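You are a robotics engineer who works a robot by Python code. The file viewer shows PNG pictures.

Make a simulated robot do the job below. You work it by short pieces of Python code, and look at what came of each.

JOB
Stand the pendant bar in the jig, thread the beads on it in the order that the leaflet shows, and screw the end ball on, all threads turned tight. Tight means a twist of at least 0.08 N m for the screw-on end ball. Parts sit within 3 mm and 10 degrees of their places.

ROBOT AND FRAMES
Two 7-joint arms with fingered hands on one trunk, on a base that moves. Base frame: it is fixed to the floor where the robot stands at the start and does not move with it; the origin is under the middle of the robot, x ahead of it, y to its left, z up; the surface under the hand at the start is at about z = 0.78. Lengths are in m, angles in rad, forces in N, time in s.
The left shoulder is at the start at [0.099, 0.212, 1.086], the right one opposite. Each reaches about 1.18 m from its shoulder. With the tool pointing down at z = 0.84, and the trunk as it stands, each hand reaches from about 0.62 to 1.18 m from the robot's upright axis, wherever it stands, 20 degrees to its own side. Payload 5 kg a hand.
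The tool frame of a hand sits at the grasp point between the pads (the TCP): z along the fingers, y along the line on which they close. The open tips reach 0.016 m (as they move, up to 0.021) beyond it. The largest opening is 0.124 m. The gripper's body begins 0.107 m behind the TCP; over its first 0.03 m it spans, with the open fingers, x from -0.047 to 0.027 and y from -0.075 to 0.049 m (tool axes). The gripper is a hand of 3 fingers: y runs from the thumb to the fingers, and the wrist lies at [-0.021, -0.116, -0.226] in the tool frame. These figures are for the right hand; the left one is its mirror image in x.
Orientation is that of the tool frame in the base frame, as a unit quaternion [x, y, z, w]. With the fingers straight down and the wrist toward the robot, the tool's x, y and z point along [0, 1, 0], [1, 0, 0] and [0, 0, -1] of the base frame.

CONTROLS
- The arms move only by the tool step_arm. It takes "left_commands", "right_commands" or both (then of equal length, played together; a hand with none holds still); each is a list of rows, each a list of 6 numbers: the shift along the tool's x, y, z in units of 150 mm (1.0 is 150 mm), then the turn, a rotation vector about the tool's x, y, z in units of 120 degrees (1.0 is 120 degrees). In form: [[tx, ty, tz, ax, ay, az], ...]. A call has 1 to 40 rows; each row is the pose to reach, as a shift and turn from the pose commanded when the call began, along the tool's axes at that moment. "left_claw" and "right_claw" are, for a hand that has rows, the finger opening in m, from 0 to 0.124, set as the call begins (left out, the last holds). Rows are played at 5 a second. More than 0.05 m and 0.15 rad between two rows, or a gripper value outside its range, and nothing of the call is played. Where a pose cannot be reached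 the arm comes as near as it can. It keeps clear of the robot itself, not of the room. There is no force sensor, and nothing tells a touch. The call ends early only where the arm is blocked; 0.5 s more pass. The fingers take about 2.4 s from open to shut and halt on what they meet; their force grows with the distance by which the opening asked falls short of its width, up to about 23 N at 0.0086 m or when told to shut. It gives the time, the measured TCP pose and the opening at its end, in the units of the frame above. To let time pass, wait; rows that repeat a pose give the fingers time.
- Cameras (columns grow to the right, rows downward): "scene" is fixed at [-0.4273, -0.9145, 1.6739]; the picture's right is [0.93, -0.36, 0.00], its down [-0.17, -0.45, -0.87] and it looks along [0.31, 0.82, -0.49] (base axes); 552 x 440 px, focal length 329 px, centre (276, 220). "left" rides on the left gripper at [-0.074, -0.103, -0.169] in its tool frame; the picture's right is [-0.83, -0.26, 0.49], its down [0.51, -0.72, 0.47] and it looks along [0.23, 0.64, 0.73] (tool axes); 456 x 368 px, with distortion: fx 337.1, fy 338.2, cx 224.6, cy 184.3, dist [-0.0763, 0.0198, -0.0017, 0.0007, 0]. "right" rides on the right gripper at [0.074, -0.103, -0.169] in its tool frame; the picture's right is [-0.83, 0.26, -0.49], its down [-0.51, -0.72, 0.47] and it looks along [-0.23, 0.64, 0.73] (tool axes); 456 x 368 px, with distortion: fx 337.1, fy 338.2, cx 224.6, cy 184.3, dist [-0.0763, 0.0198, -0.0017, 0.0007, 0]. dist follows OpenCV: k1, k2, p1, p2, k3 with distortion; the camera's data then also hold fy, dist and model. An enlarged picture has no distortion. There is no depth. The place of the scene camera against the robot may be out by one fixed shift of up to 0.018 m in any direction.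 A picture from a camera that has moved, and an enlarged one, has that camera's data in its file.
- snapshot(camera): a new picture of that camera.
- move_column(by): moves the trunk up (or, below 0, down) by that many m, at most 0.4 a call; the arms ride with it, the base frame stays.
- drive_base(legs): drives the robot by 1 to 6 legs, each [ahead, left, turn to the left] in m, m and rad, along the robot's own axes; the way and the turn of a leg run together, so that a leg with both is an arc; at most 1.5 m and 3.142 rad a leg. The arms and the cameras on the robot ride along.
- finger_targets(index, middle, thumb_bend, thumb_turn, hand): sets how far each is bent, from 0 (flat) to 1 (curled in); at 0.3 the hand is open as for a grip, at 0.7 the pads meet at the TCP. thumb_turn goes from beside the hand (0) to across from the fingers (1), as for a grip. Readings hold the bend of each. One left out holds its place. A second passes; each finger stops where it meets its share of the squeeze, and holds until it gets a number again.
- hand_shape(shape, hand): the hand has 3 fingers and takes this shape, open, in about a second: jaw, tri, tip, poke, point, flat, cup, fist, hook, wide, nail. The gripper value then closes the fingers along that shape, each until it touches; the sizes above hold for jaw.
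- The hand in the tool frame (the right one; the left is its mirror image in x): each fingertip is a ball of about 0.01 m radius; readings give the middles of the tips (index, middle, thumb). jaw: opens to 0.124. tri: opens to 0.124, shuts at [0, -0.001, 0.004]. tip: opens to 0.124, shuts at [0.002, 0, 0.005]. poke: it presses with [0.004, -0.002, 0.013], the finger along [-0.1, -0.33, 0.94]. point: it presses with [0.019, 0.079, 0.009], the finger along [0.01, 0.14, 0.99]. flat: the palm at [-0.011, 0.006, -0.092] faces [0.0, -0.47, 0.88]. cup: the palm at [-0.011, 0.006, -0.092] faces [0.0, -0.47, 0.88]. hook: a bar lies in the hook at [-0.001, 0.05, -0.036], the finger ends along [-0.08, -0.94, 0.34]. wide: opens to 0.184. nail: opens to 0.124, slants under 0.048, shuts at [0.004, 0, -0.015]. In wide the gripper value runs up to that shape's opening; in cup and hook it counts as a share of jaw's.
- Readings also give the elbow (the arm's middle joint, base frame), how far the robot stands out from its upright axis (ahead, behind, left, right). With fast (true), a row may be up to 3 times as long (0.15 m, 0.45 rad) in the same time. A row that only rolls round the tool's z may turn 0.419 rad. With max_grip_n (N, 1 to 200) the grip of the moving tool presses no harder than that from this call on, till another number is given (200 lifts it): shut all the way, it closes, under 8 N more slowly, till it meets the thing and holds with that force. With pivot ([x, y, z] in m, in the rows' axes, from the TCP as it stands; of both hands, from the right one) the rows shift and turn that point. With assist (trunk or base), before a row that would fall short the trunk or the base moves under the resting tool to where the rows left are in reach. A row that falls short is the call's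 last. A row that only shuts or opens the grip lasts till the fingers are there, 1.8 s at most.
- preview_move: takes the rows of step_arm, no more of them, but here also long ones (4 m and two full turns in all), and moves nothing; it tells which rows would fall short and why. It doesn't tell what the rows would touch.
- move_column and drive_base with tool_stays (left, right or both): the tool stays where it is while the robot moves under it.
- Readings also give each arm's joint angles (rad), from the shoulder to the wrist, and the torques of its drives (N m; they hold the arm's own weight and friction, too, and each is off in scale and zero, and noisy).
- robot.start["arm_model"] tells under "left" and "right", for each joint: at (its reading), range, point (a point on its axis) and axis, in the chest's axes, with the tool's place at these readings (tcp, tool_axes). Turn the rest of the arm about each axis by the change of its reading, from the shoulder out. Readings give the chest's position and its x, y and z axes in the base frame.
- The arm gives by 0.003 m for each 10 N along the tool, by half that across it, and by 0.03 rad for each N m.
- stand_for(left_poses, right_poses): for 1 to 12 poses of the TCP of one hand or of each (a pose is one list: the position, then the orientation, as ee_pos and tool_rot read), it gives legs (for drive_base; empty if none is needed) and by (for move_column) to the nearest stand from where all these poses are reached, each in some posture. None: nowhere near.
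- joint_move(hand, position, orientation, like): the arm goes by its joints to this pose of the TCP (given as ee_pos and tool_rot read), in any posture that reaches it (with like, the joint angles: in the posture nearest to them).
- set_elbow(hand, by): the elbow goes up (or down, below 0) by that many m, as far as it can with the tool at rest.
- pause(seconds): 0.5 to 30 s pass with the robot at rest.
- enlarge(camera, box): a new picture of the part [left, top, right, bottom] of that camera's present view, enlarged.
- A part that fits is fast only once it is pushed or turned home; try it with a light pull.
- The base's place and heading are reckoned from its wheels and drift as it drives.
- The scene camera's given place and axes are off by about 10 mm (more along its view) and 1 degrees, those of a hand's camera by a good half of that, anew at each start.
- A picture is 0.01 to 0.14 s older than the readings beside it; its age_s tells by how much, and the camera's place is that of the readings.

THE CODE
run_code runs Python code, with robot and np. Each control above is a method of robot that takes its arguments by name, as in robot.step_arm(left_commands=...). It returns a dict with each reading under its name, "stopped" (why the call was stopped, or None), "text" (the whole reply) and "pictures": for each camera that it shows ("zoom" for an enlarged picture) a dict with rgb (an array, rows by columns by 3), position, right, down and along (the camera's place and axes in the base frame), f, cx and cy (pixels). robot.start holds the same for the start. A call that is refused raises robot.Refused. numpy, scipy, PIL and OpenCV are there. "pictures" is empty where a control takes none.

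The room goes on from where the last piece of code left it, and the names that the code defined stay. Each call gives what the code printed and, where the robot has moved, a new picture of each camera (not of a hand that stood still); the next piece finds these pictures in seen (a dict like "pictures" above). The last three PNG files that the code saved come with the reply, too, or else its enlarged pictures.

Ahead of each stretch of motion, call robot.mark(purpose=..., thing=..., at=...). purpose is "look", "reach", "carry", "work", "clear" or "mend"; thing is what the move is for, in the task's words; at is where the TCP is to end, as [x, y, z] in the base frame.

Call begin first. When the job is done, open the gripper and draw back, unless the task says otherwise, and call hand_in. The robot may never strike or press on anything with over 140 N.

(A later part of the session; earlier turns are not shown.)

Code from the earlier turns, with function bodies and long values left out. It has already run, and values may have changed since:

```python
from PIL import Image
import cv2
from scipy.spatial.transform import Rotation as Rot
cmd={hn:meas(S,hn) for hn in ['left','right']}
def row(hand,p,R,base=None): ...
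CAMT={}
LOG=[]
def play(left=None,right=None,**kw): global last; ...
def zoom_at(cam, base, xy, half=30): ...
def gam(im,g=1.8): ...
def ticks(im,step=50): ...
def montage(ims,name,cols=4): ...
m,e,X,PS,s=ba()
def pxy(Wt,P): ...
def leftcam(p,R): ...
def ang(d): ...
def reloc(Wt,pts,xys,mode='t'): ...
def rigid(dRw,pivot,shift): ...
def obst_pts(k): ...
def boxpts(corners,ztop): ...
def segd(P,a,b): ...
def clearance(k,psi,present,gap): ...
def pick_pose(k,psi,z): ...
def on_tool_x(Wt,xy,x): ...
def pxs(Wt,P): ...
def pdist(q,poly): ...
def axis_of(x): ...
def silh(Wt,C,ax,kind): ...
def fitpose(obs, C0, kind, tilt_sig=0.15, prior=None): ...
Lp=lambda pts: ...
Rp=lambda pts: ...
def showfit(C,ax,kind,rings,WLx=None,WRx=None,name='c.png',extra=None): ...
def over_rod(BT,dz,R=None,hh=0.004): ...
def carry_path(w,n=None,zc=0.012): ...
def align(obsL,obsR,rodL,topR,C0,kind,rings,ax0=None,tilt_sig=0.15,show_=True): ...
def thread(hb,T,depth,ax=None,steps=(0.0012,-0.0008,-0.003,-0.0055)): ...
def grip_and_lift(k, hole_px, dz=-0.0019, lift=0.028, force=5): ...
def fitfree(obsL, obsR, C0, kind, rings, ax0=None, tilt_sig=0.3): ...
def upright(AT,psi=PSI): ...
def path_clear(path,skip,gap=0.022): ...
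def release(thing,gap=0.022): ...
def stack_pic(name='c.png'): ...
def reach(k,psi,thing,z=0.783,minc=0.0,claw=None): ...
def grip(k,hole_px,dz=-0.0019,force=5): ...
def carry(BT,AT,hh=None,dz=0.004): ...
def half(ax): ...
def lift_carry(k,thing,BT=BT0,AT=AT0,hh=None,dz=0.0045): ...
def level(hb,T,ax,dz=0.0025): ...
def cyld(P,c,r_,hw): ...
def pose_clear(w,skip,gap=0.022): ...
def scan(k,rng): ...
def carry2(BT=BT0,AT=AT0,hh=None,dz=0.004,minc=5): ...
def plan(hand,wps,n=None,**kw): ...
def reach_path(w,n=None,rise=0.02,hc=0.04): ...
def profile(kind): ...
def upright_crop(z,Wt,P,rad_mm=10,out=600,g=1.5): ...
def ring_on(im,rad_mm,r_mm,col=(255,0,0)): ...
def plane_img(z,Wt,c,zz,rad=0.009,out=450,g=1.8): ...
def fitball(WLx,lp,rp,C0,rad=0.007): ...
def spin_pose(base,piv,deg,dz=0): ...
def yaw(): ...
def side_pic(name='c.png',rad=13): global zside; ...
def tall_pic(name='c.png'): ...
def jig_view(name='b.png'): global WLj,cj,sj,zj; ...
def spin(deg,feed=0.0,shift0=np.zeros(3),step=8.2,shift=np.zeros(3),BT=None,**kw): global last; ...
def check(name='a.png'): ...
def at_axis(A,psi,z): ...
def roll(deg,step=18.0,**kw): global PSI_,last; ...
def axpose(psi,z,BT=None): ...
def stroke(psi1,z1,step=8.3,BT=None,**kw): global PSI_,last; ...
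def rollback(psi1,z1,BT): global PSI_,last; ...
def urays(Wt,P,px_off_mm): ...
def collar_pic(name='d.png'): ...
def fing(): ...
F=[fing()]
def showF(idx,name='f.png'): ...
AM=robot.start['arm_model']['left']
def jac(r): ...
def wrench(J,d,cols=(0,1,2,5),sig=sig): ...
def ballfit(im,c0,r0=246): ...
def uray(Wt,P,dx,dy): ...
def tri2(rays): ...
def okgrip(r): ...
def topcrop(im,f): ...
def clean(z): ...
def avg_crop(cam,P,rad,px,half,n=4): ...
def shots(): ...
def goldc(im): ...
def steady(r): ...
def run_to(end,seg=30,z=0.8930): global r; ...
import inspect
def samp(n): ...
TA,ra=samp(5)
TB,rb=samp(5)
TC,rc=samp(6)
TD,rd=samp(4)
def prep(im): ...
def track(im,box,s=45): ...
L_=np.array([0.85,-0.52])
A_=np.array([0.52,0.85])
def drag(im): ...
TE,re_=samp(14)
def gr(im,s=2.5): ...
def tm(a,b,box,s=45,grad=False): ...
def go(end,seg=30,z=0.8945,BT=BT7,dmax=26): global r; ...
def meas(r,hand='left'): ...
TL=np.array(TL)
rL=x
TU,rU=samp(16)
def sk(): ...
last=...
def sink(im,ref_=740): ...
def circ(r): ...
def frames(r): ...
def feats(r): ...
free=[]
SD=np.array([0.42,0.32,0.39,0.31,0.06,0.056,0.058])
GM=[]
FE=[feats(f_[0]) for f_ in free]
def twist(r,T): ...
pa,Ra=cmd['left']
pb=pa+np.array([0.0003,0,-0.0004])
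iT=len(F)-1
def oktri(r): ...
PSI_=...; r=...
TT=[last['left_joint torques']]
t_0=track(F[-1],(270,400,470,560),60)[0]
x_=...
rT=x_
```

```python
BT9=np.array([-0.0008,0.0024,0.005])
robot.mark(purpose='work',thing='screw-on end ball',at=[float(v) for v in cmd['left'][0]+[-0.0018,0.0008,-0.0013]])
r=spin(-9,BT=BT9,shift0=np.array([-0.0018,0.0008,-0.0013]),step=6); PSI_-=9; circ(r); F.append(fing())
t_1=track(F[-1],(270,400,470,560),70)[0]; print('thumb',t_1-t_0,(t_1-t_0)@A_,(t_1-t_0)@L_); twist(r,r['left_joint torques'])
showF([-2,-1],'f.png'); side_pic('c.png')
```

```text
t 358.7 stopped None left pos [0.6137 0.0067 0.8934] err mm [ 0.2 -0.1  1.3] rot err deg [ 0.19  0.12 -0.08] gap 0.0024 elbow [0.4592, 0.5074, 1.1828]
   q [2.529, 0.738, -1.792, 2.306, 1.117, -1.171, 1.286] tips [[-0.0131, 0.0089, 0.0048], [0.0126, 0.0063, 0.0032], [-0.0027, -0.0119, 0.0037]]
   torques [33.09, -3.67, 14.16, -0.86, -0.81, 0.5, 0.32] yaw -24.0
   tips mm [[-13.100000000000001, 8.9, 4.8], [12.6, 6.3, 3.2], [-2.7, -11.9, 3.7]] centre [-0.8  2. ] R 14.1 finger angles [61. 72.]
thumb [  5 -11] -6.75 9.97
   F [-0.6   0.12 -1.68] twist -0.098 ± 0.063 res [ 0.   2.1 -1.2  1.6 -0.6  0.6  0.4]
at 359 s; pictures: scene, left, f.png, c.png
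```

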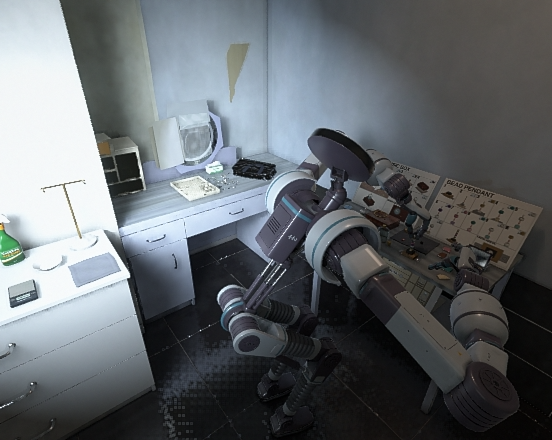

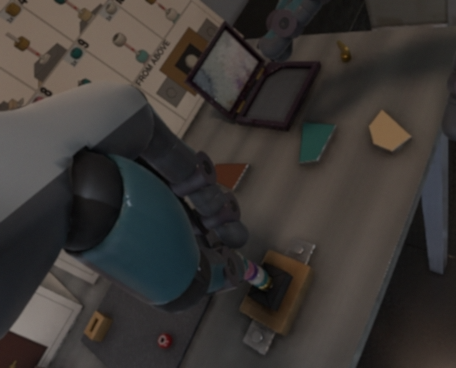

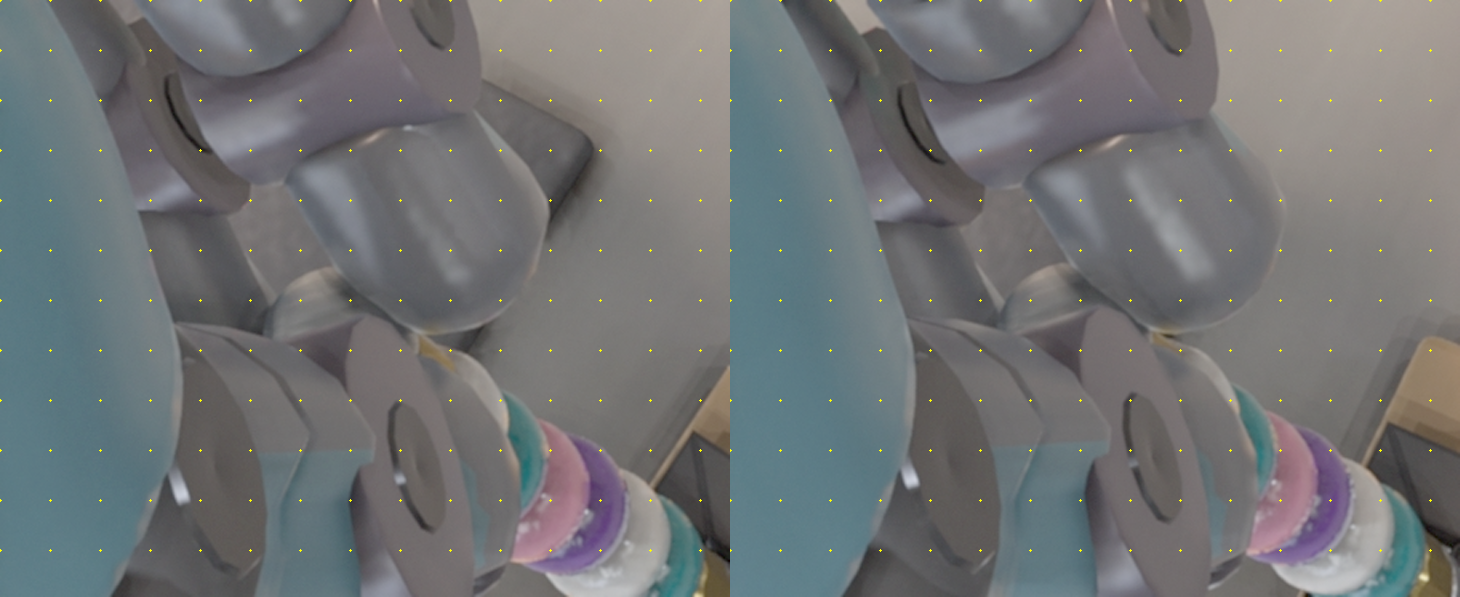

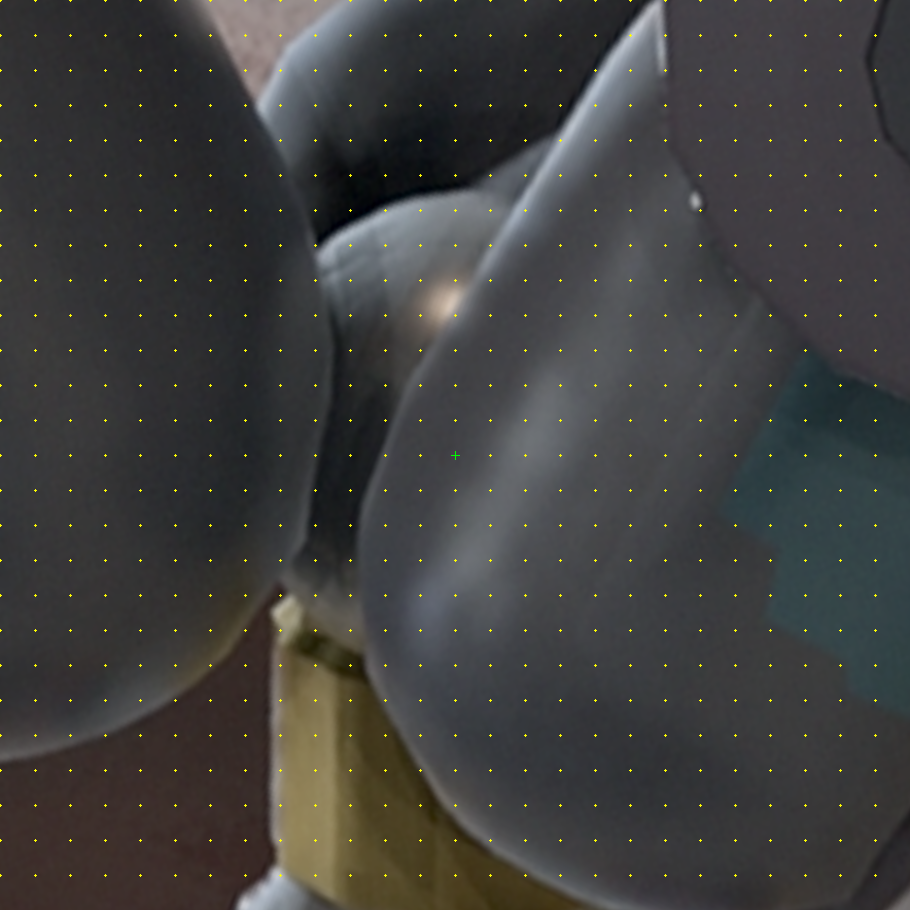

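```python
def hold(n=8):
    global rT
    TT=[last['left_joint torques']]; t_a=track(F[-1],(270,400,470,560),80)[0]
    for i in range(n):
        x_=robot.pause(seconds=0.5); TT.append(x_['left_joint torques']); F.append(fing())
        t_b=track(F[-1],(270,400,470,560),80)[0]; print(x_['left_joint torques'],t_b-t_a)
        if (t_b-t_a)@A_<-9: break
    rT=x_; twist(rT,TT); return np.array(TT)
TT2=hold(9); circ(rT); showF([-len(TT2),-1],'f.png'); side_pic('c.png')
```

```text
[32.56, -3.44, 14.14, -1.0, -0.86, 0.44, 0.2] [1 0]
[32.33, -3.85, 14.15, -0.64, -0.8, 0.53, 0.08] [1 0]
[32.77, -4.23, 14.25, -0.83, -0.76, 0.48, 0.26] [1 0]
[32.66, -3.71, 14.19, -0.84, -0.72, 0.42, 0.22] [1 0]
[33.09, -3.98, 13.97, -0.65, -0.81, 0.49, 0.22] [1 0]
[32.94, -4.01, 14.25, -1.29, -0.74, 0.52, 0.13] [1 0]
[32.46, -4.22, 14.22, -1.09, -0.67, 0.58, 0.14] [1 0]
[33.07, -4.09, 14.28, -1.64, -0.79, 0.4, 0.2] [1 0]
[32.45, -3.66, 14.43, -0.68, -0.7, 0.52, 0.19] [1 0]
   F [-0.61  0.3  -2.09] twist 0.019 ± 0.022 res [-0.6  3.8 -1.3  2.1 -0.8  0.9  0.4]
   tips mm [[-13.0, 7.9, 4.4], [12.6, 6.3, 3.2], [-2.7, -11.9, 3.7]] centre [-0.5  1.8] R 13.9 finger angles [64. 71.]
at 363 s; pictures: scene, f.png, c.png
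```

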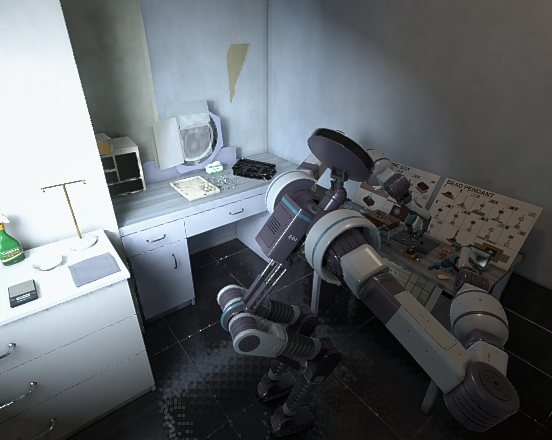

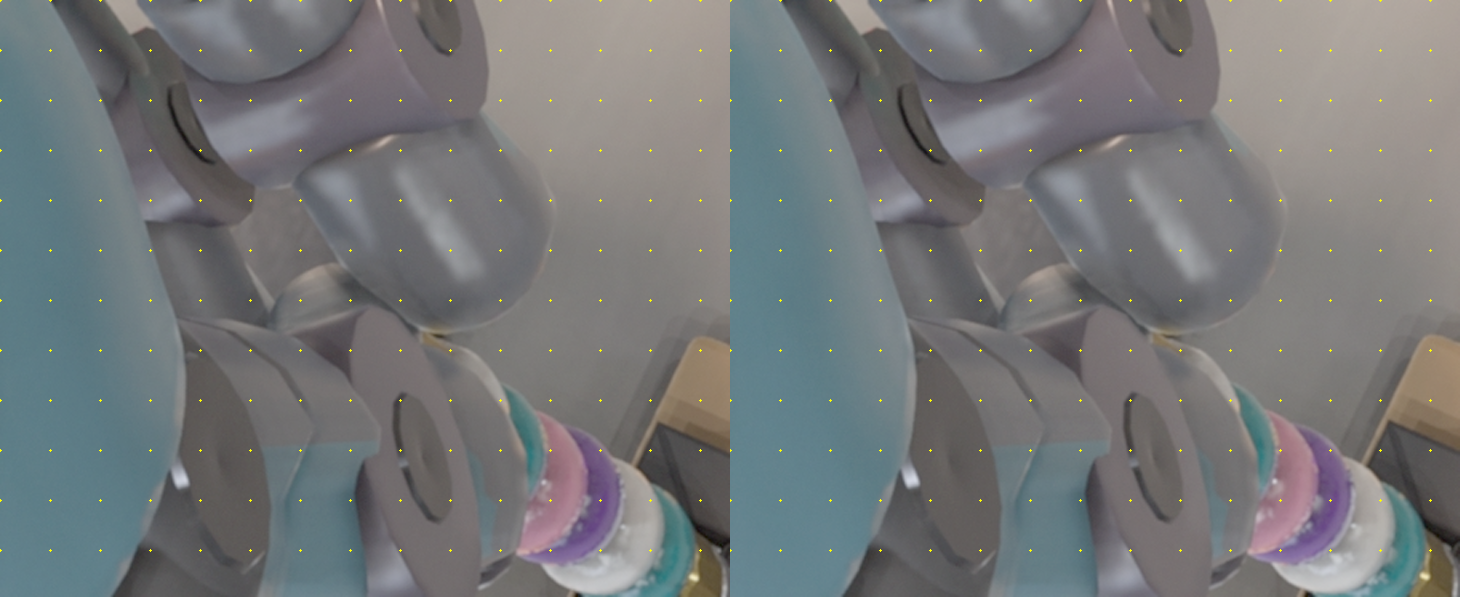

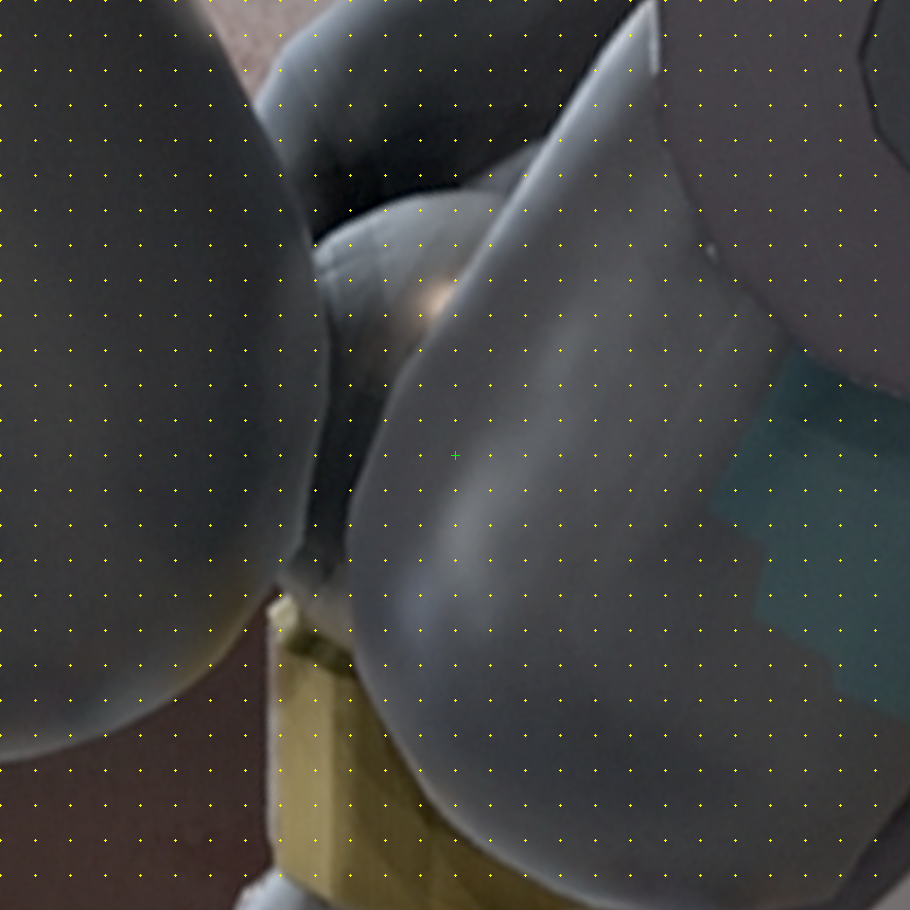

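```python
BALL=np.array([0.6175,0.0044,0.8884])
def Rside(phi,tilt=10,roll=7):
    a_,t_=np.radians(phi),np.radians(tilt)
    z_=np.array([np.cos(a_)*np.cos(t_),np.sin(a_)*np.cos(t_),-np.sin(t_)]); y_=np.array([np.sin(a_),-np.cos(a_),0]); x_=np.cross(y_,z_)
    return np.c_[x_,y_,z_]@Rot.from_euler('z',roll,degrees=True).as_matrix()
print(Rside(90))
BR=np.array([0.0010,-0.0005,0.0045])
def spose(phi,back=0.0,tilt=10,c=None,up=0.0):
    R_=Rside(phi,tilt); return (BALL if c is None else c)-R_@(BR+[0,0,back])+[0,0,up],R_
print(cmd['right'],meas(rT,'right'),rT['right_joint angles'])
AR=robot.start['arm_model']['right']; print(np.round(AR['range'],2))
for tilt in (10,20):
  for seq in ([(115,0.05),(115,0),(100,0),(85,0),(70,0),(55,0)],[(130,0.05),(130,0),(115,0),(100,0)]):
    ps=[spose(ph,b_,tilt) for ph,b_ in seq]
    pv=robot.preview_move(right_commands=[row('right',*w_) for w_ in ps]); print(tilt,seq,'\n',pv['text'][:900])
print(m.keys(),CAMT.keys())
```

```text
[[ 0.1219  0.9925  0.    ]
 [ 0.1724 -0.0212  0.9848]
 [ 0.9775 -0.12   -0.1736]]
(array([ 0.6266, -0.1527,  0.8797]), array([[-0.4062,  0.9071,  0.1099],
       [ 0.5372,  0.1398,  0.8318],
       [ 0.7392,  0.3969, -0.5441]])) (array([ 0.6269, -0.1534,  0.8801]), array([[-0.4035,  0.9079,  0.114 ],
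       [ 0.5379,  0.1345,  0.8322],
       [ 0.7402,  0.3971, -0.5426]])) [0.997, 1.312, -0.574, 2.276, -1.681, 0.202, -2.499]
[[-1.15  2.97]
 [-0.4   2.57]
 [-2.57  2.57]
 [ 0.03  2.51]
 [-2.86  2.86]
 [-2.01  2.01]
 [-3.    3.  ]]
10 [(115, 0.05), (115, 0), (100, 0), (85, 0), (70, 0), (55, 0)] 
 right hand would fall short: row 6 (row 6: joint 4, 5 at its end (1 is at the shoulder); short by 0.002 m and 0.192 rad; the last pose is in reach with the trunk moved by 0.05 m; with assist the robot looks for a place from which the rows are in reach)
right fingertips at the last pose, as now bent (base frame): [[0.676, -0.039, 0.888], [0.672, -0.04, 0.863], [0.559, 0.043, 0.897]]
10 [(130, 0.05), (130, 0), (115, 0), (100, 0)] 
 every row is in reach
right fingertips at the last pose, as now bent (base frame): [[0.688, 0.015, 0.888], [0.687, 0.011, 0.863], [0.548, -0.011, 0.897]]
20 [(115, 0.05), (115, 0), (100, 0), (85, 0), (70, 0), (55, 0)] 
 right hand would fall short: row 6 (row 6: joint 4, 5 at its end (1 is at the shoulder); short by 0.003 m and 0.279 rad; the last pose is in reach with the trunk moved by 0.05 m; with assist the robot looks for a place from which the rows are in reach)
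right fingertips at the last pose, as now bent (base frame): [[0.676, -0.039, 0.888], [0.67, -0.044, 0.864], [0.559, 0.044, 0.897]]
20 [(130, 0.05), (130, 0), (115, 0), (100, 0)] 
 every row is in reach
right fingertips at the last pose, as now bent (base frame): [[0.689, 0.015, 0.888], [0.688, 0.007, 0.864], [0.547, -0.009, 0.897]]
dict_keys(['left', 'right', 'scene']) dict_keys(['left', 'right'])
at 363 s; pictures: scene
```

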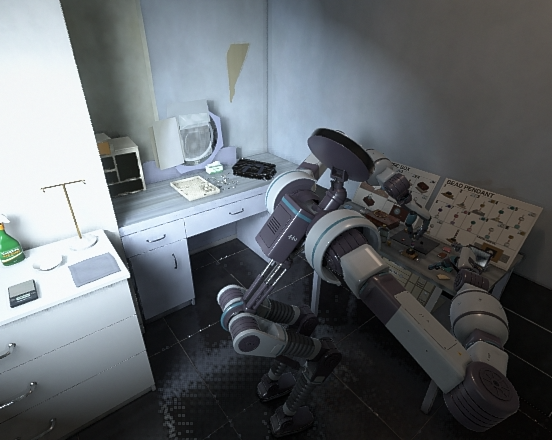

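```python
zS=robot.enlarge(camera='scene',box=[390,200,520,304])['pictures']['zoom']
zL=robot.enlarge(camera='left',box=[156,0,456,242])['pictures']['zoom']
def proj(z_,P):
    D=np.atleast_2d(P)-np.array(z_['position']); dd=D@np.array(z_['along'])
    return np.c_[z_['cx']+z_['f']*(D@np.array(z_['right']))/dd,z_['cy']+z_['f']*(D@np.array(z_['down']))/dd]
outs_=[]
for z_ in (zS,zL):
    im_=cv2.resize(gam(z_['rgb'],1.7),None,fx=1.8,fy=1.8,interpolation=cv2.INTER_CUBIC)
    for X in np.arange(0.55,0.91,0.05):
        for Y in np.arange(-0.35,0.06,0.05):
            u_,v_=proj(z_,[X,Y,0.778])[0]*1.8
            if 0<u_<im_.shape[1] and 0<v_<im_.shape[0]:
                cv2.circle(im_,(int(u_),int(v_)),2,(0,255,0),-1)
                if round(X*100)%10==0 and round(Y*100)%10==0: cv2.putText(im_,'%.1f,%.1f'%(X,Y),(int(u_)+3,int(v_)-3),0,0.45,(255,255,0),1)
    outs_.append(im_)
Image.fromarray(outs_[0]).save('e.png'); Image.fromarray(outs_[1]).save('g.png')
```

```text
at 363 s; pictures: e.png, g.png
```

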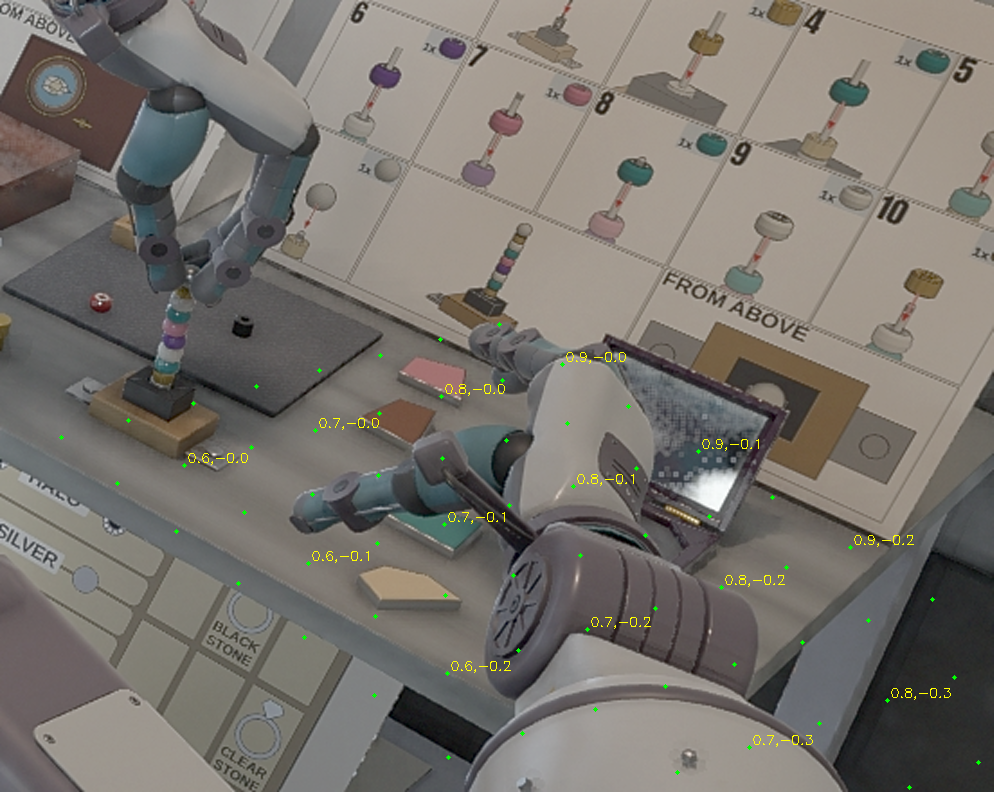

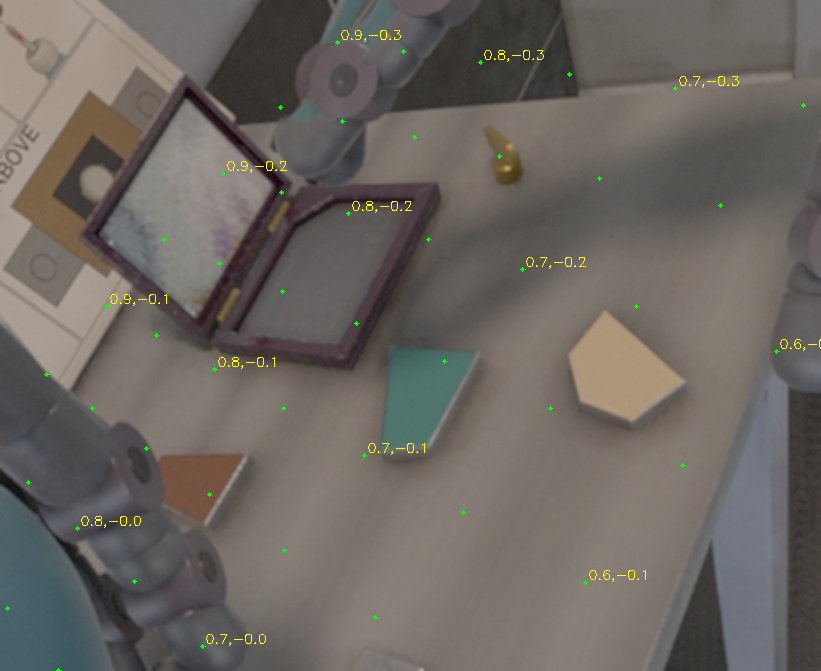

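```python
pa,Ra=cmd['left']; pL=pa+np.array([0.028,0.05,0.06])
robot.mark(purpose='clear',thing='screw-on end ball',at=[float(v) for v in pL])
r=play([(pa,Ra)],left_claw=0.036)
pre=spose(118,0.04,10)
robot.mark(purpose='reach',thing='screw-on end ball',at=[float(v) for v in pre[0]])
r=robot.hand_shape(shape='tip',hand='right'); print(r['right_fingertips'])
PR=plan('right',[pre]); n_=len(PR)
PLf=plan('left',[(pa+[0,0,0.028],Ra),(pL,Ra)],n=max(6,n_-4)); PLf=PLf+[PLf[-1]]*(n_-len(PLf))
print(n_,len(PLf))
r=play(PLf,PR,right_claw=0.032,max_grip_n=4)
print(r['right_joint torques'])
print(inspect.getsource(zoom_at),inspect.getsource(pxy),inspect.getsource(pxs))
```

```text
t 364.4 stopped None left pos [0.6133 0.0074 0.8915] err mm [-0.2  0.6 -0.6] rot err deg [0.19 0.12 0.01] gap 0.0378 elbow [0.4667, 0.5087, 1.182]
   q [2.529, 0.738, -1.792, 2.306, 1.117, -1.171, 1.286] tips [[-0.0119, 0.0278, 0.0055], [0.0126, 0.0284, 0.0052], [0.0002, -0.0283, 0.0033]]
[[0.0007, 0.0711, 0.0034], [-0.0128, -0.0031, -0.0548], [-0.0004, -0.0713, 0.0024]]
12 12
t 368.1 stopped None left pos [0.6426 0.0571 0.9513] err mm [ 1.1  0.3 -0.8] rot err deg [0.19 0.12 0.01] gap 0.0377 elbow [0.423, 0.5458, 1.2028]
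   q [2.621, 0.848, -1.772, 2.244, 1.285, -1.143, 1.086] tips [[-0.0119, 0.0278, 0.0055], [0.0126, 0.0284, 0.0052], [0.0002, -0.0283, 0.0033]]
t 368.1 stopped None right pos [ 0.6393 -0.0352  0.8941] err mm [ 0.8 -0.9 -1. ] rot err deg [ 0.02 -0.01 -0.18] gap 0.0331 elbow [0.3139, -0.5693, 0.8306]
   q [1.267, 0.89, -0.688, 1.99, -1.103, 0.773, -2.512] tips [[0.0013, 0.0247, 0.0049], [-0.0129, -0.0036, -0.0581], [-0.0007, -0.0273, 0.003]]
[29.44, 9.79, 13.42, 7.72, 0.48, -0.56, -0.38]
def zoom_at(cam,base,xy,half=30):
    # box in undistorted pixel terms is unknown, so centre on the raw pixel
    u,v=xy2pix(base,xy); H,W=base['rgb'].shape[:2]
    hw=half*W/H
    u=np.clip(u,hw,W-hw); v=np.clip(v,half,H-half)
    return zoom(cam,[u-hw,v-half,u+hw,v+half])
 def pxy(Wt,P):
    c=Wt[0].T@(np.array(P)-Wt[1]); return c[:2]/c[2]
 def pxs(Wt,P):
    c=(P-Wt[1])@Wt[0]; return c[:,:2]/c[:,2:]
at 368 s; pictures: scene, right, left
```

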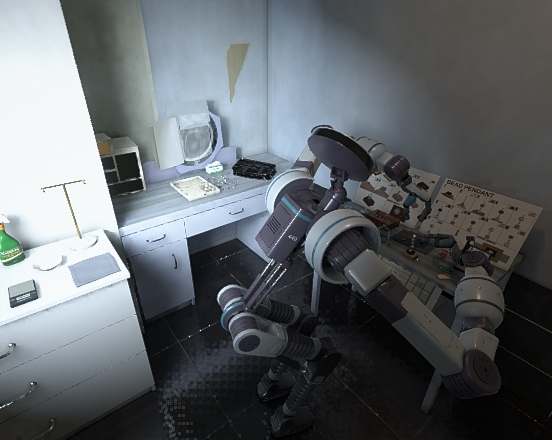

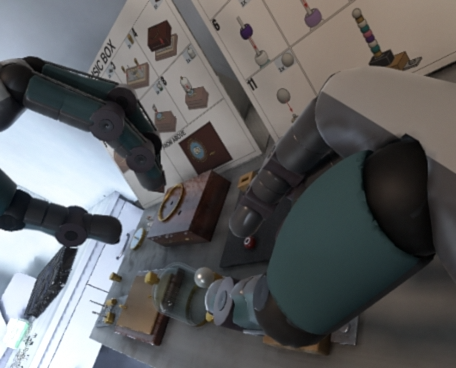

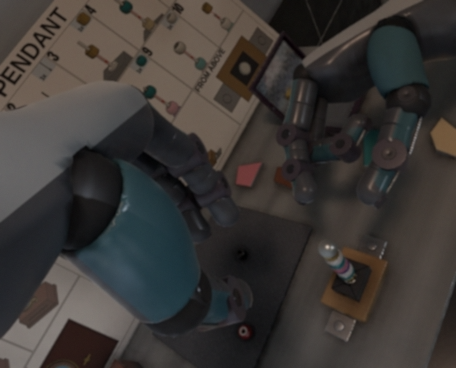

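```python
def rightcam(p_,R_):
    W=R_@CAMT['right'][1]; t_=p_+R_@CAMT['right'][0]
    return W@Rot.from_rotvec(m['right'][3:]).as_matrix(),t_+W@m['right'][:3]
def topix(z_,Wt,P):
    q_=pxs(Wt,np.atleast_2d(P)); return np.c_[q_[:,0]*z_['f']+z_['cx'],q_[:,1]*z_['f']+z_['cy']]
def two(r,name='b.png',boxL=(285,160,405,257),boxR=(160,205,283,305),sc=1.7):
    global zL,zR,WLc,WRc,pRm,RRm
    pl_,Rl_=meas(r,'left'); pRm,RRm=meas(r,'right')
    WLc=leftcam(pl_,Rl_); WRc=rightcam(pRm,RRm)
    zL=robot.enlarge(camera='left',box=list(boxL))['pictures']['zoom']; zR=robot.enlarge(camera='right',box=list(boxR))['pictures']['zoom']
    tp=[pRm+RRm@np.array(t_) for t_ in (r['right_fingertips'][0],r['right_fingertips'][2])]
    o_=[]
    for z_,W_ in ((zL,WLc),(zR,WRc)):
        im_=cv2.resize(gam(z_['rgb'],1.8),None,fx=sc,fy=sc,interpolation=cv2.INTER_CUBIC)
        for P,rad,col in ((tp[0],0.0093,(255,0,0)),(tp[1],0.0093,(255,0,0)),(BALL,0.007,(0,255,0))):
            u_,v_=topix(z_,W_,P)[0]*sc; rr=rad/np.linalg.norm(P-W_[1])*z_['f']*sc
            cv2.circle(im_,(int(u_),int(v_)),int(rr),col,1); cv2.circle(im_,(int(u_),int(v_)),2,col,-1)
        o_.append(ticks(im_))
    montage(o_,name,2)
two(r,boxL=(280,165,405,266)); print(m['right'],m['left'])
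print('ball in right tool',RRm.T@(BALL-pRm))
```

```text
[-0.0012  0.0028  0.0077  0.0111 -0.0037  0.004 ] [-0.0005  0.0025 -0.0075  0.0121  0.0023 -0.0091]
ball in right tool [ 0.0021 -0.0011  0.0455]
at 368 s; pictures: b.png
```

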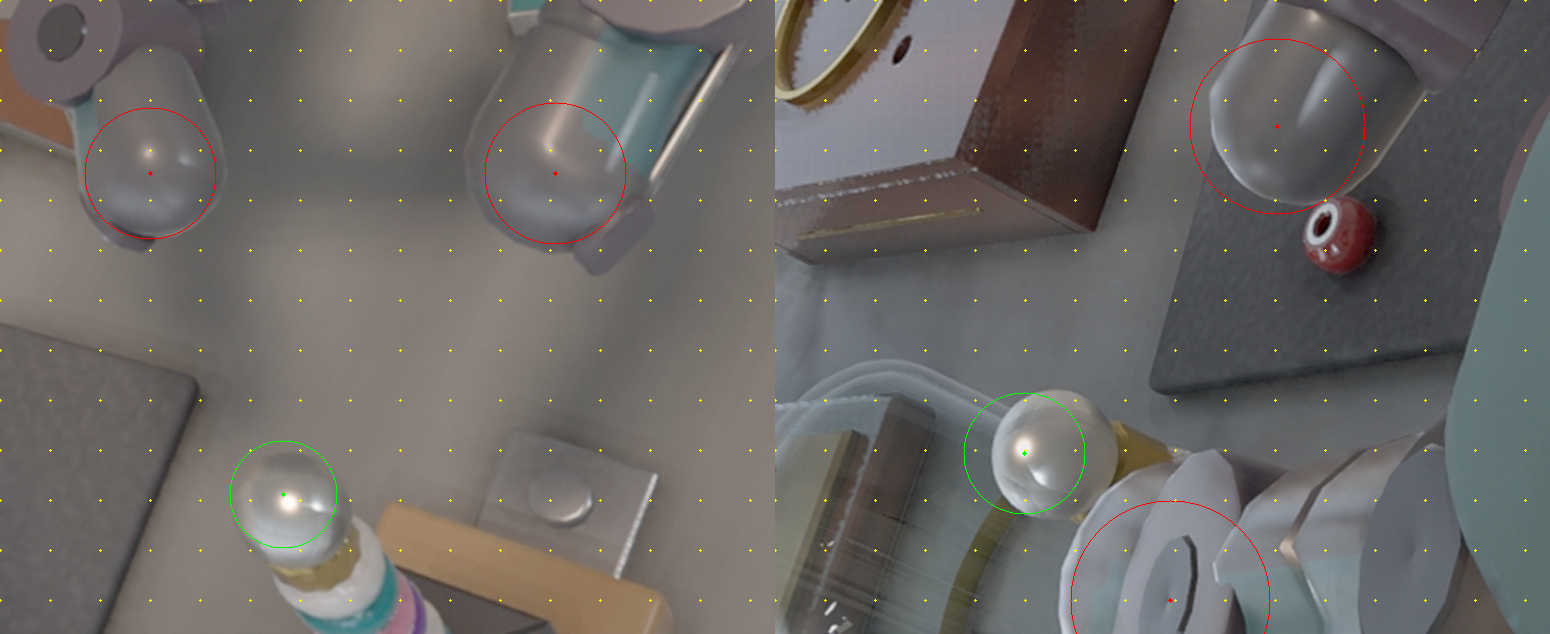

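```python
def offs(dl,dr,P=None):
    P=BALL if P is None else P; A_m=[];b_=[]
    for z_,W_,d_ in ((zL,WLc,dl),(zR,WRc,dr)):
        u0=topix(z_,W_,P)[0]*1.7; Jm=np.array([(topix(z_,W_,P+e_*1e-3)[0]*1.7-u0) for e_ in np.eye(3)]).T
        A_m.append(Jm); b_+=list(d_)
    A_m=np.vstack(A_m); x_=np.linalg.lstsq(A_m,np.array(b_,float),rcond=None)[0]; print('offset mm',np.round(x_,2),'res px',np.round(A_m@x_-b_,1),'in tool',np.round(RRm.T@x_,2)); return x_/1000
dB=offs((15,16),(21,4))
BALLR=BALL+dB
tgt=spose(118,0,10,c=BALLR,up=0.0008)
robot.mark(purpose='reach',thing='screw-on end ball',at=[float(v) for v in tgt[0]])
r=play(right=plan('right',[tgt],n=6))
two(r,boxL=(285,205,380,282),boxR=(183,205,281,284))
print('ball in right tool',RRm.T@(BALLR-pRm))
```

```text
offset mm [-0.23  0.31 -3.21] res px [-8.1 -3.8  0.1  8.2] in tool [-3.08  0.32  0.93]
t 369.6 stopped None right pos [ 0.62   -0.0003  0.8851] err mm [ 0.2 -1.1 -0.6] rot err deg [-0.14 -0.1  -0.1 ] gap 0.0327 elbow [0.3156, -0.5582, 0.8224]
   q [1.267, 0.864, -0.738, 2.042, -1.194, 0.71, -2.442] tips [[0.0013, 0.0247, 0.0049], [-0.0129, -0.0036, -0.0581], [-0.0007, -0.0273, 0.003]]
ball in right tool [ 0.0011 -0.0002  0.0056]
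at 370 s; pictures: scene, right, b.png
```

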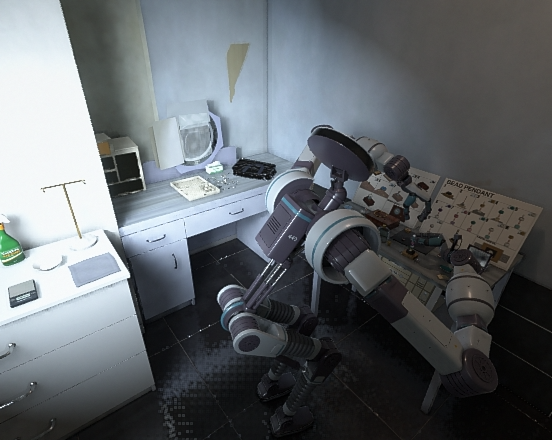

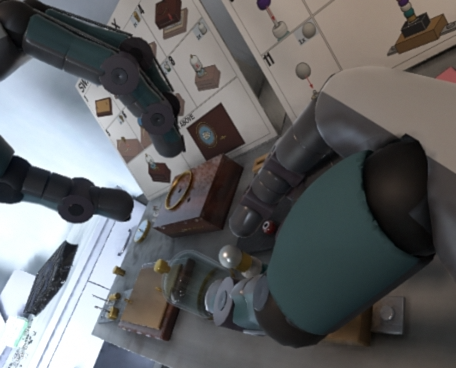

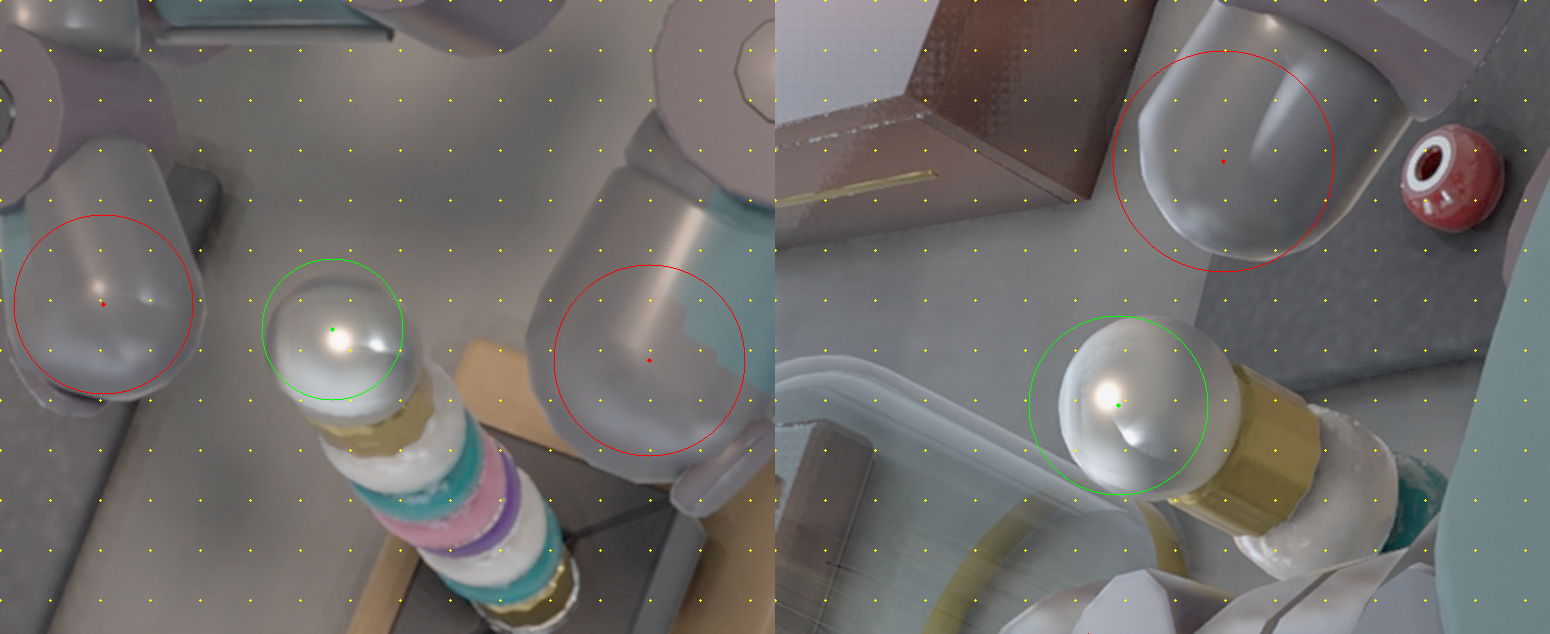

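```python
for dr in ((9,10),(11,18),(13,31)):
    dB=offs((18,15),dr); print('   ball in tool mm',np.round(1000*RRm.T@(BALL+dB-pRm),1))
zS=robot.enlarge(camera='scene',box=[403,222,429,243])['pictures']['zoom']
Image.fromarray(ticks(upright_crop(zS,PS['S'],BALL,36,900,1.7),50)).save('e.png')
print(r['right_fingertips'],[np.round(pRm+RRm@np.array(t_),4) for t_ in r['right_fingertips']])
```

```text
offset mm [-0.82  0.06 -1.4 ] res px [-7.4 -4.1 -0.1  7.2] in tool [-1.37 -0.53  0.68]
   ball in tool mm [ 2.8 -1.1  5.3]
offset mm [-1.06 -0.02 -1.69] res px [-4.  -2.2 -0.1  3.9] in tool [-1.68 -0.75  0.77]
   ball in tool mm [ 2.5 -1.3  5.4]
offset mm [-1.49 -0.14 -2.07] res px [ 1.6  0.9  0.  -1.6] in tool [-2.09 -1.14  0.93]
   ball in tool mm [ 2.1 -1.7  5.6]
[[0.0013, 0.0247, 0.0049], [-0.0129, -0.0036, -0.0581], [-0.0007, -0.0273, 0.003]] [array([0.6397, 0.0152, 0.8826]), array([ 0.6432, -0.0552,  0.8832]), array([ 0.5944, -0.01  ,  0.8872])]
at 370 s; pictures: e.png
```

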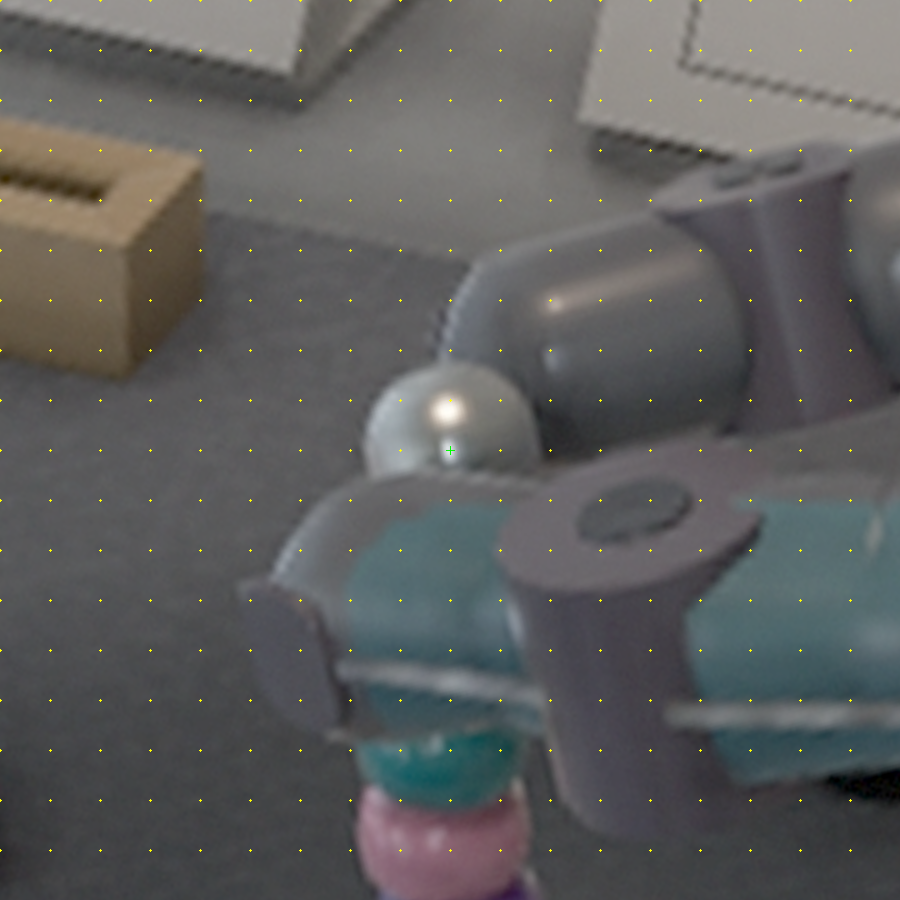

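```python
pa,Ra=cmd['right']; pb=pa+Ra@np.array([0.0015,-0.0007,0.0012])
robot.mark(purpose='reach',thing='screw-on end ball',at=[float(v) for v in pb])
r=play(right=[((pa+pb)/2,Ra),(pb,Ra)])
TR0=[r['right_joint torques']]
r=play(right=[(pb,Ra)],right_claw=0.0,max_grip_n=4); print(r['right_joint torques'])
two(r,boxL=(285,205,380,282),boxR=(183,205,281,284))
```

```text
t 370.3 stopped None right pos [0.619  0.0023 0.8869] err mm [ 0.4  0.4 -0.2] rot err deg [-0.14 -0.1  -0.1 ] gap 0.0327 elbow [0.3181, -0.5597, 0.8207]
   q [1.271, 0.864, -0.74, 2.046, -1.199, 0.707, -2.435] tips [[0.0013, 0.0247, 0.0049], [-0.0129, -0.0036, -0.0581], [-0.0007, -0.0273, 0.003]]
t 372.0 stopped None right pos [0.6191 0.0023 0.887 ] err mm [ 0.5  0.4 -0.1] rot err deg [-0.14 -0.1  -0.1 ] gap 0.0074 elbow [0.3181, -0.5597, 0.8207]
   q [1.271, 0.864, -0.74, 2.046, -1.199, 0.707, -2.433] tips [[0.0029, 0.0138, 0.0058], [-0.0132, -0.0049, -0.0608], [-0.0006, -0.0169, 0.0043]]
[28.81, 8.81, 13.18, 8.11, 0.42, -0.59, -0.32]
at 372 s; pictures: scene, right, b.png
```

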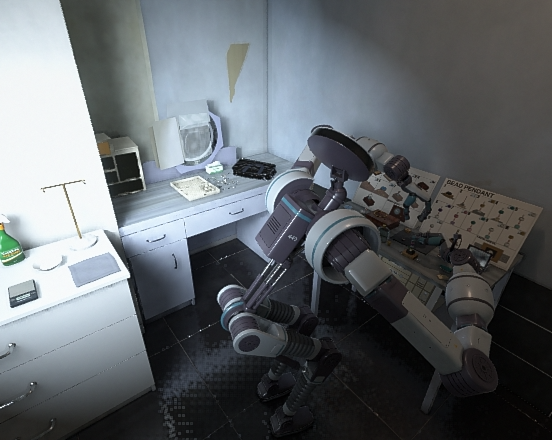

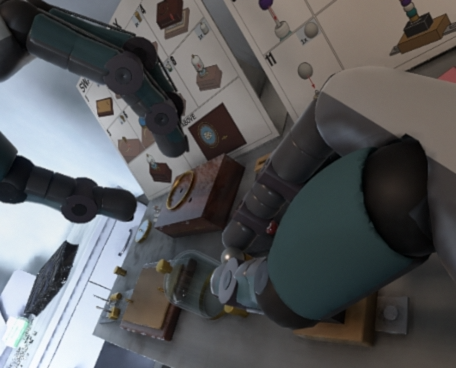

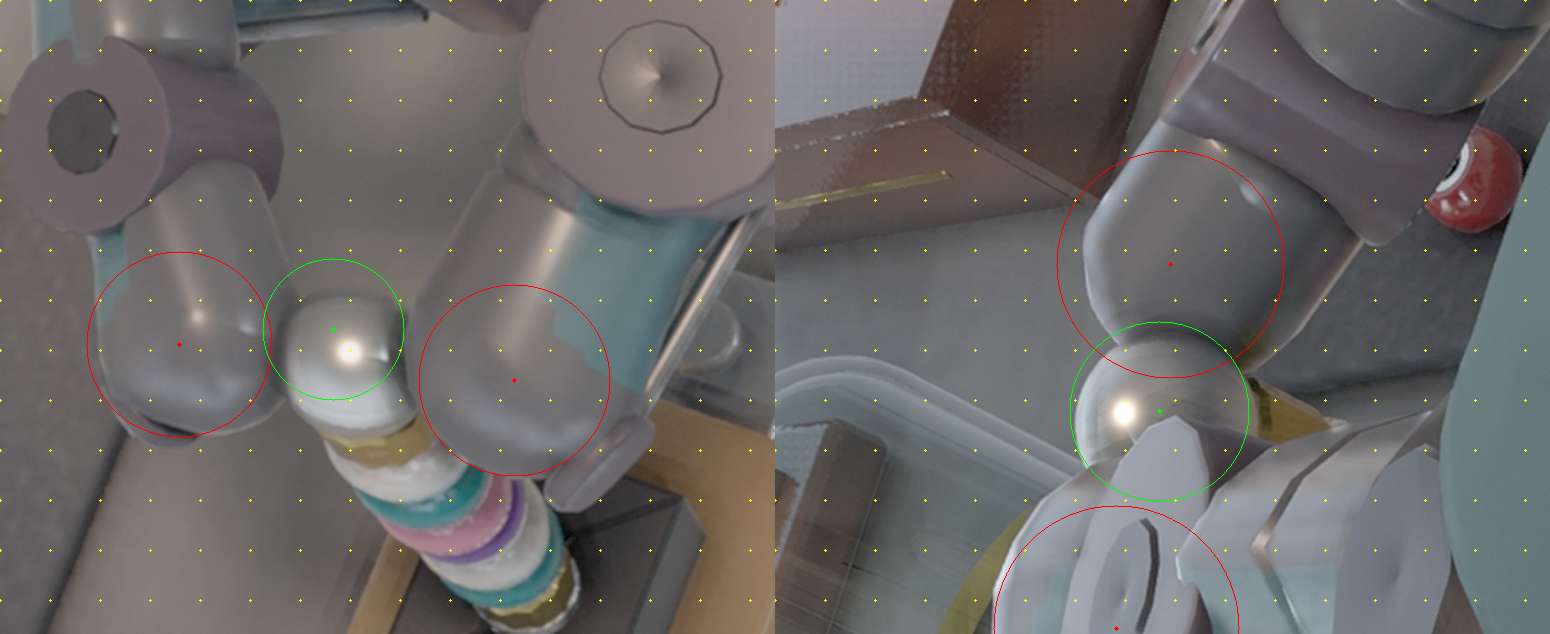

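```python
def jacR(r):
    q_=np.array(r['right_joint angles']); P=np.array(AR['point'],float); Ax=np.array(AR['axis'],float); Ax/=np.linalg.norm(Ax,axis=1)[:,None]; tcp=np.array(AR['tcp'],float)
    for i in range(7):
        D=Rot.from_rotvec(Ax[i]*(q_[i]-AR['at'][i])).as_matrix()
        for j in range(i+1,7): P[j]=P[i]+D@(P[j]-P[i]); Ax[j]=D@Ax[j]
        tcp=P[i]+D@(tcp-P[i])
    C=np.array(r['chest axes']).T; c=np.array(r['chest position']); P=P@C.T+c; Ax=Ax@C.T; tcp=C@tcp+c
    b_=tcp+meas(r,'right')[1]@np.array([0.001,-0.001,0.005])
    return np.array([np.r_[np.cross(Ax[i],b_-P[i]),Ax[i]] for i in range(7)])
JR=jacR(r); print(JR); print(wrench(JR,np.zeros(7),sig=SD*np.sqrt(2/12))[1])
def views(r,name='b.png'):
    global VL,VR
    VL=cv2.resize(gam(robot.enlarge(camera='left',box=[290,215,370,280])['pictures']['zoom']['rgb'],1.8),None,fx=1.7,fy=1.7,interpolation=cv2.INTER_CUBIC)
    VR=cv2.resize(gam(robot.enlarge(camera='right',box=[183,205,281,284])['pictures']['zoom']['rgb'],1.8),None,fx=1.7,fy=1.7,interpolation=cv2.INTER_CUBIC)
    V.append((VL,VR,r['right_fingertips']))
def showV(idx,name='b.png'):
    montage([ticks(V[i][k].copy()) for i in idx for k in (0,1)],name,2)
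V=[]; views(r)
pa,Ra=cmd['right']; pb=pa+Ra@np.array([0,0.0008,-0.0006])+[0,0,-0.0008]
robot.mark(purpose='work',thing='screw-on end ball',at=[float(v) for v in pb])
r=play(right=[(pb,Ra),(pb,Ra)],max_grip_n=12); print(r['right_joint torques'])
views(r); showV([0,1])
```

```text
[[ 0.1853  0.      0.5144  0.     -1.      0.    ]
 [ 0.1275 -0.4523 -0.1754 -0.8089  0.     -0.588 ]
 [ 0.2549 -0.1994  0.474   0.3819 -0.7604 -0.5253]
 [-0.5119  0.2406  0.2651  0.2152 -0.4796  0.8507]
 [-0.0897  0.0191  0.1627  0.6246  0.7373  0.2576]
 [-0.1973 -0.0224 -0.1584 -0.6213  0.2692  0.7359]
 [ 0.0232  0.0061  0.0462  0.1675  0.963  -0.211 ]]
[0.3615 0.2686 0.1113 0.1067]
t 372.9 stopped None right pos [0.6198 0.0002 0.8852] err mm [ 0.2 -1.5 -1.1] rot err deg [ 0.05  0.05 -0.23] gap 0.0039 elbow [0.3183, -0.5604, 0.8218]
   q [1.269, 0.864, -0.738, 2.042, -1.197, 0.709, -2.438] tips [[0.0048, 0.0036, 0.0021], [-0.013, -0.0032, -0.0703], [-0.0006, -0.008, 0.0024]]
[28.69, 7.67, 12.66, 9.01, 0.38, -0.48, -0.43]
at 373 s; pictures: scene, right, b.png
```

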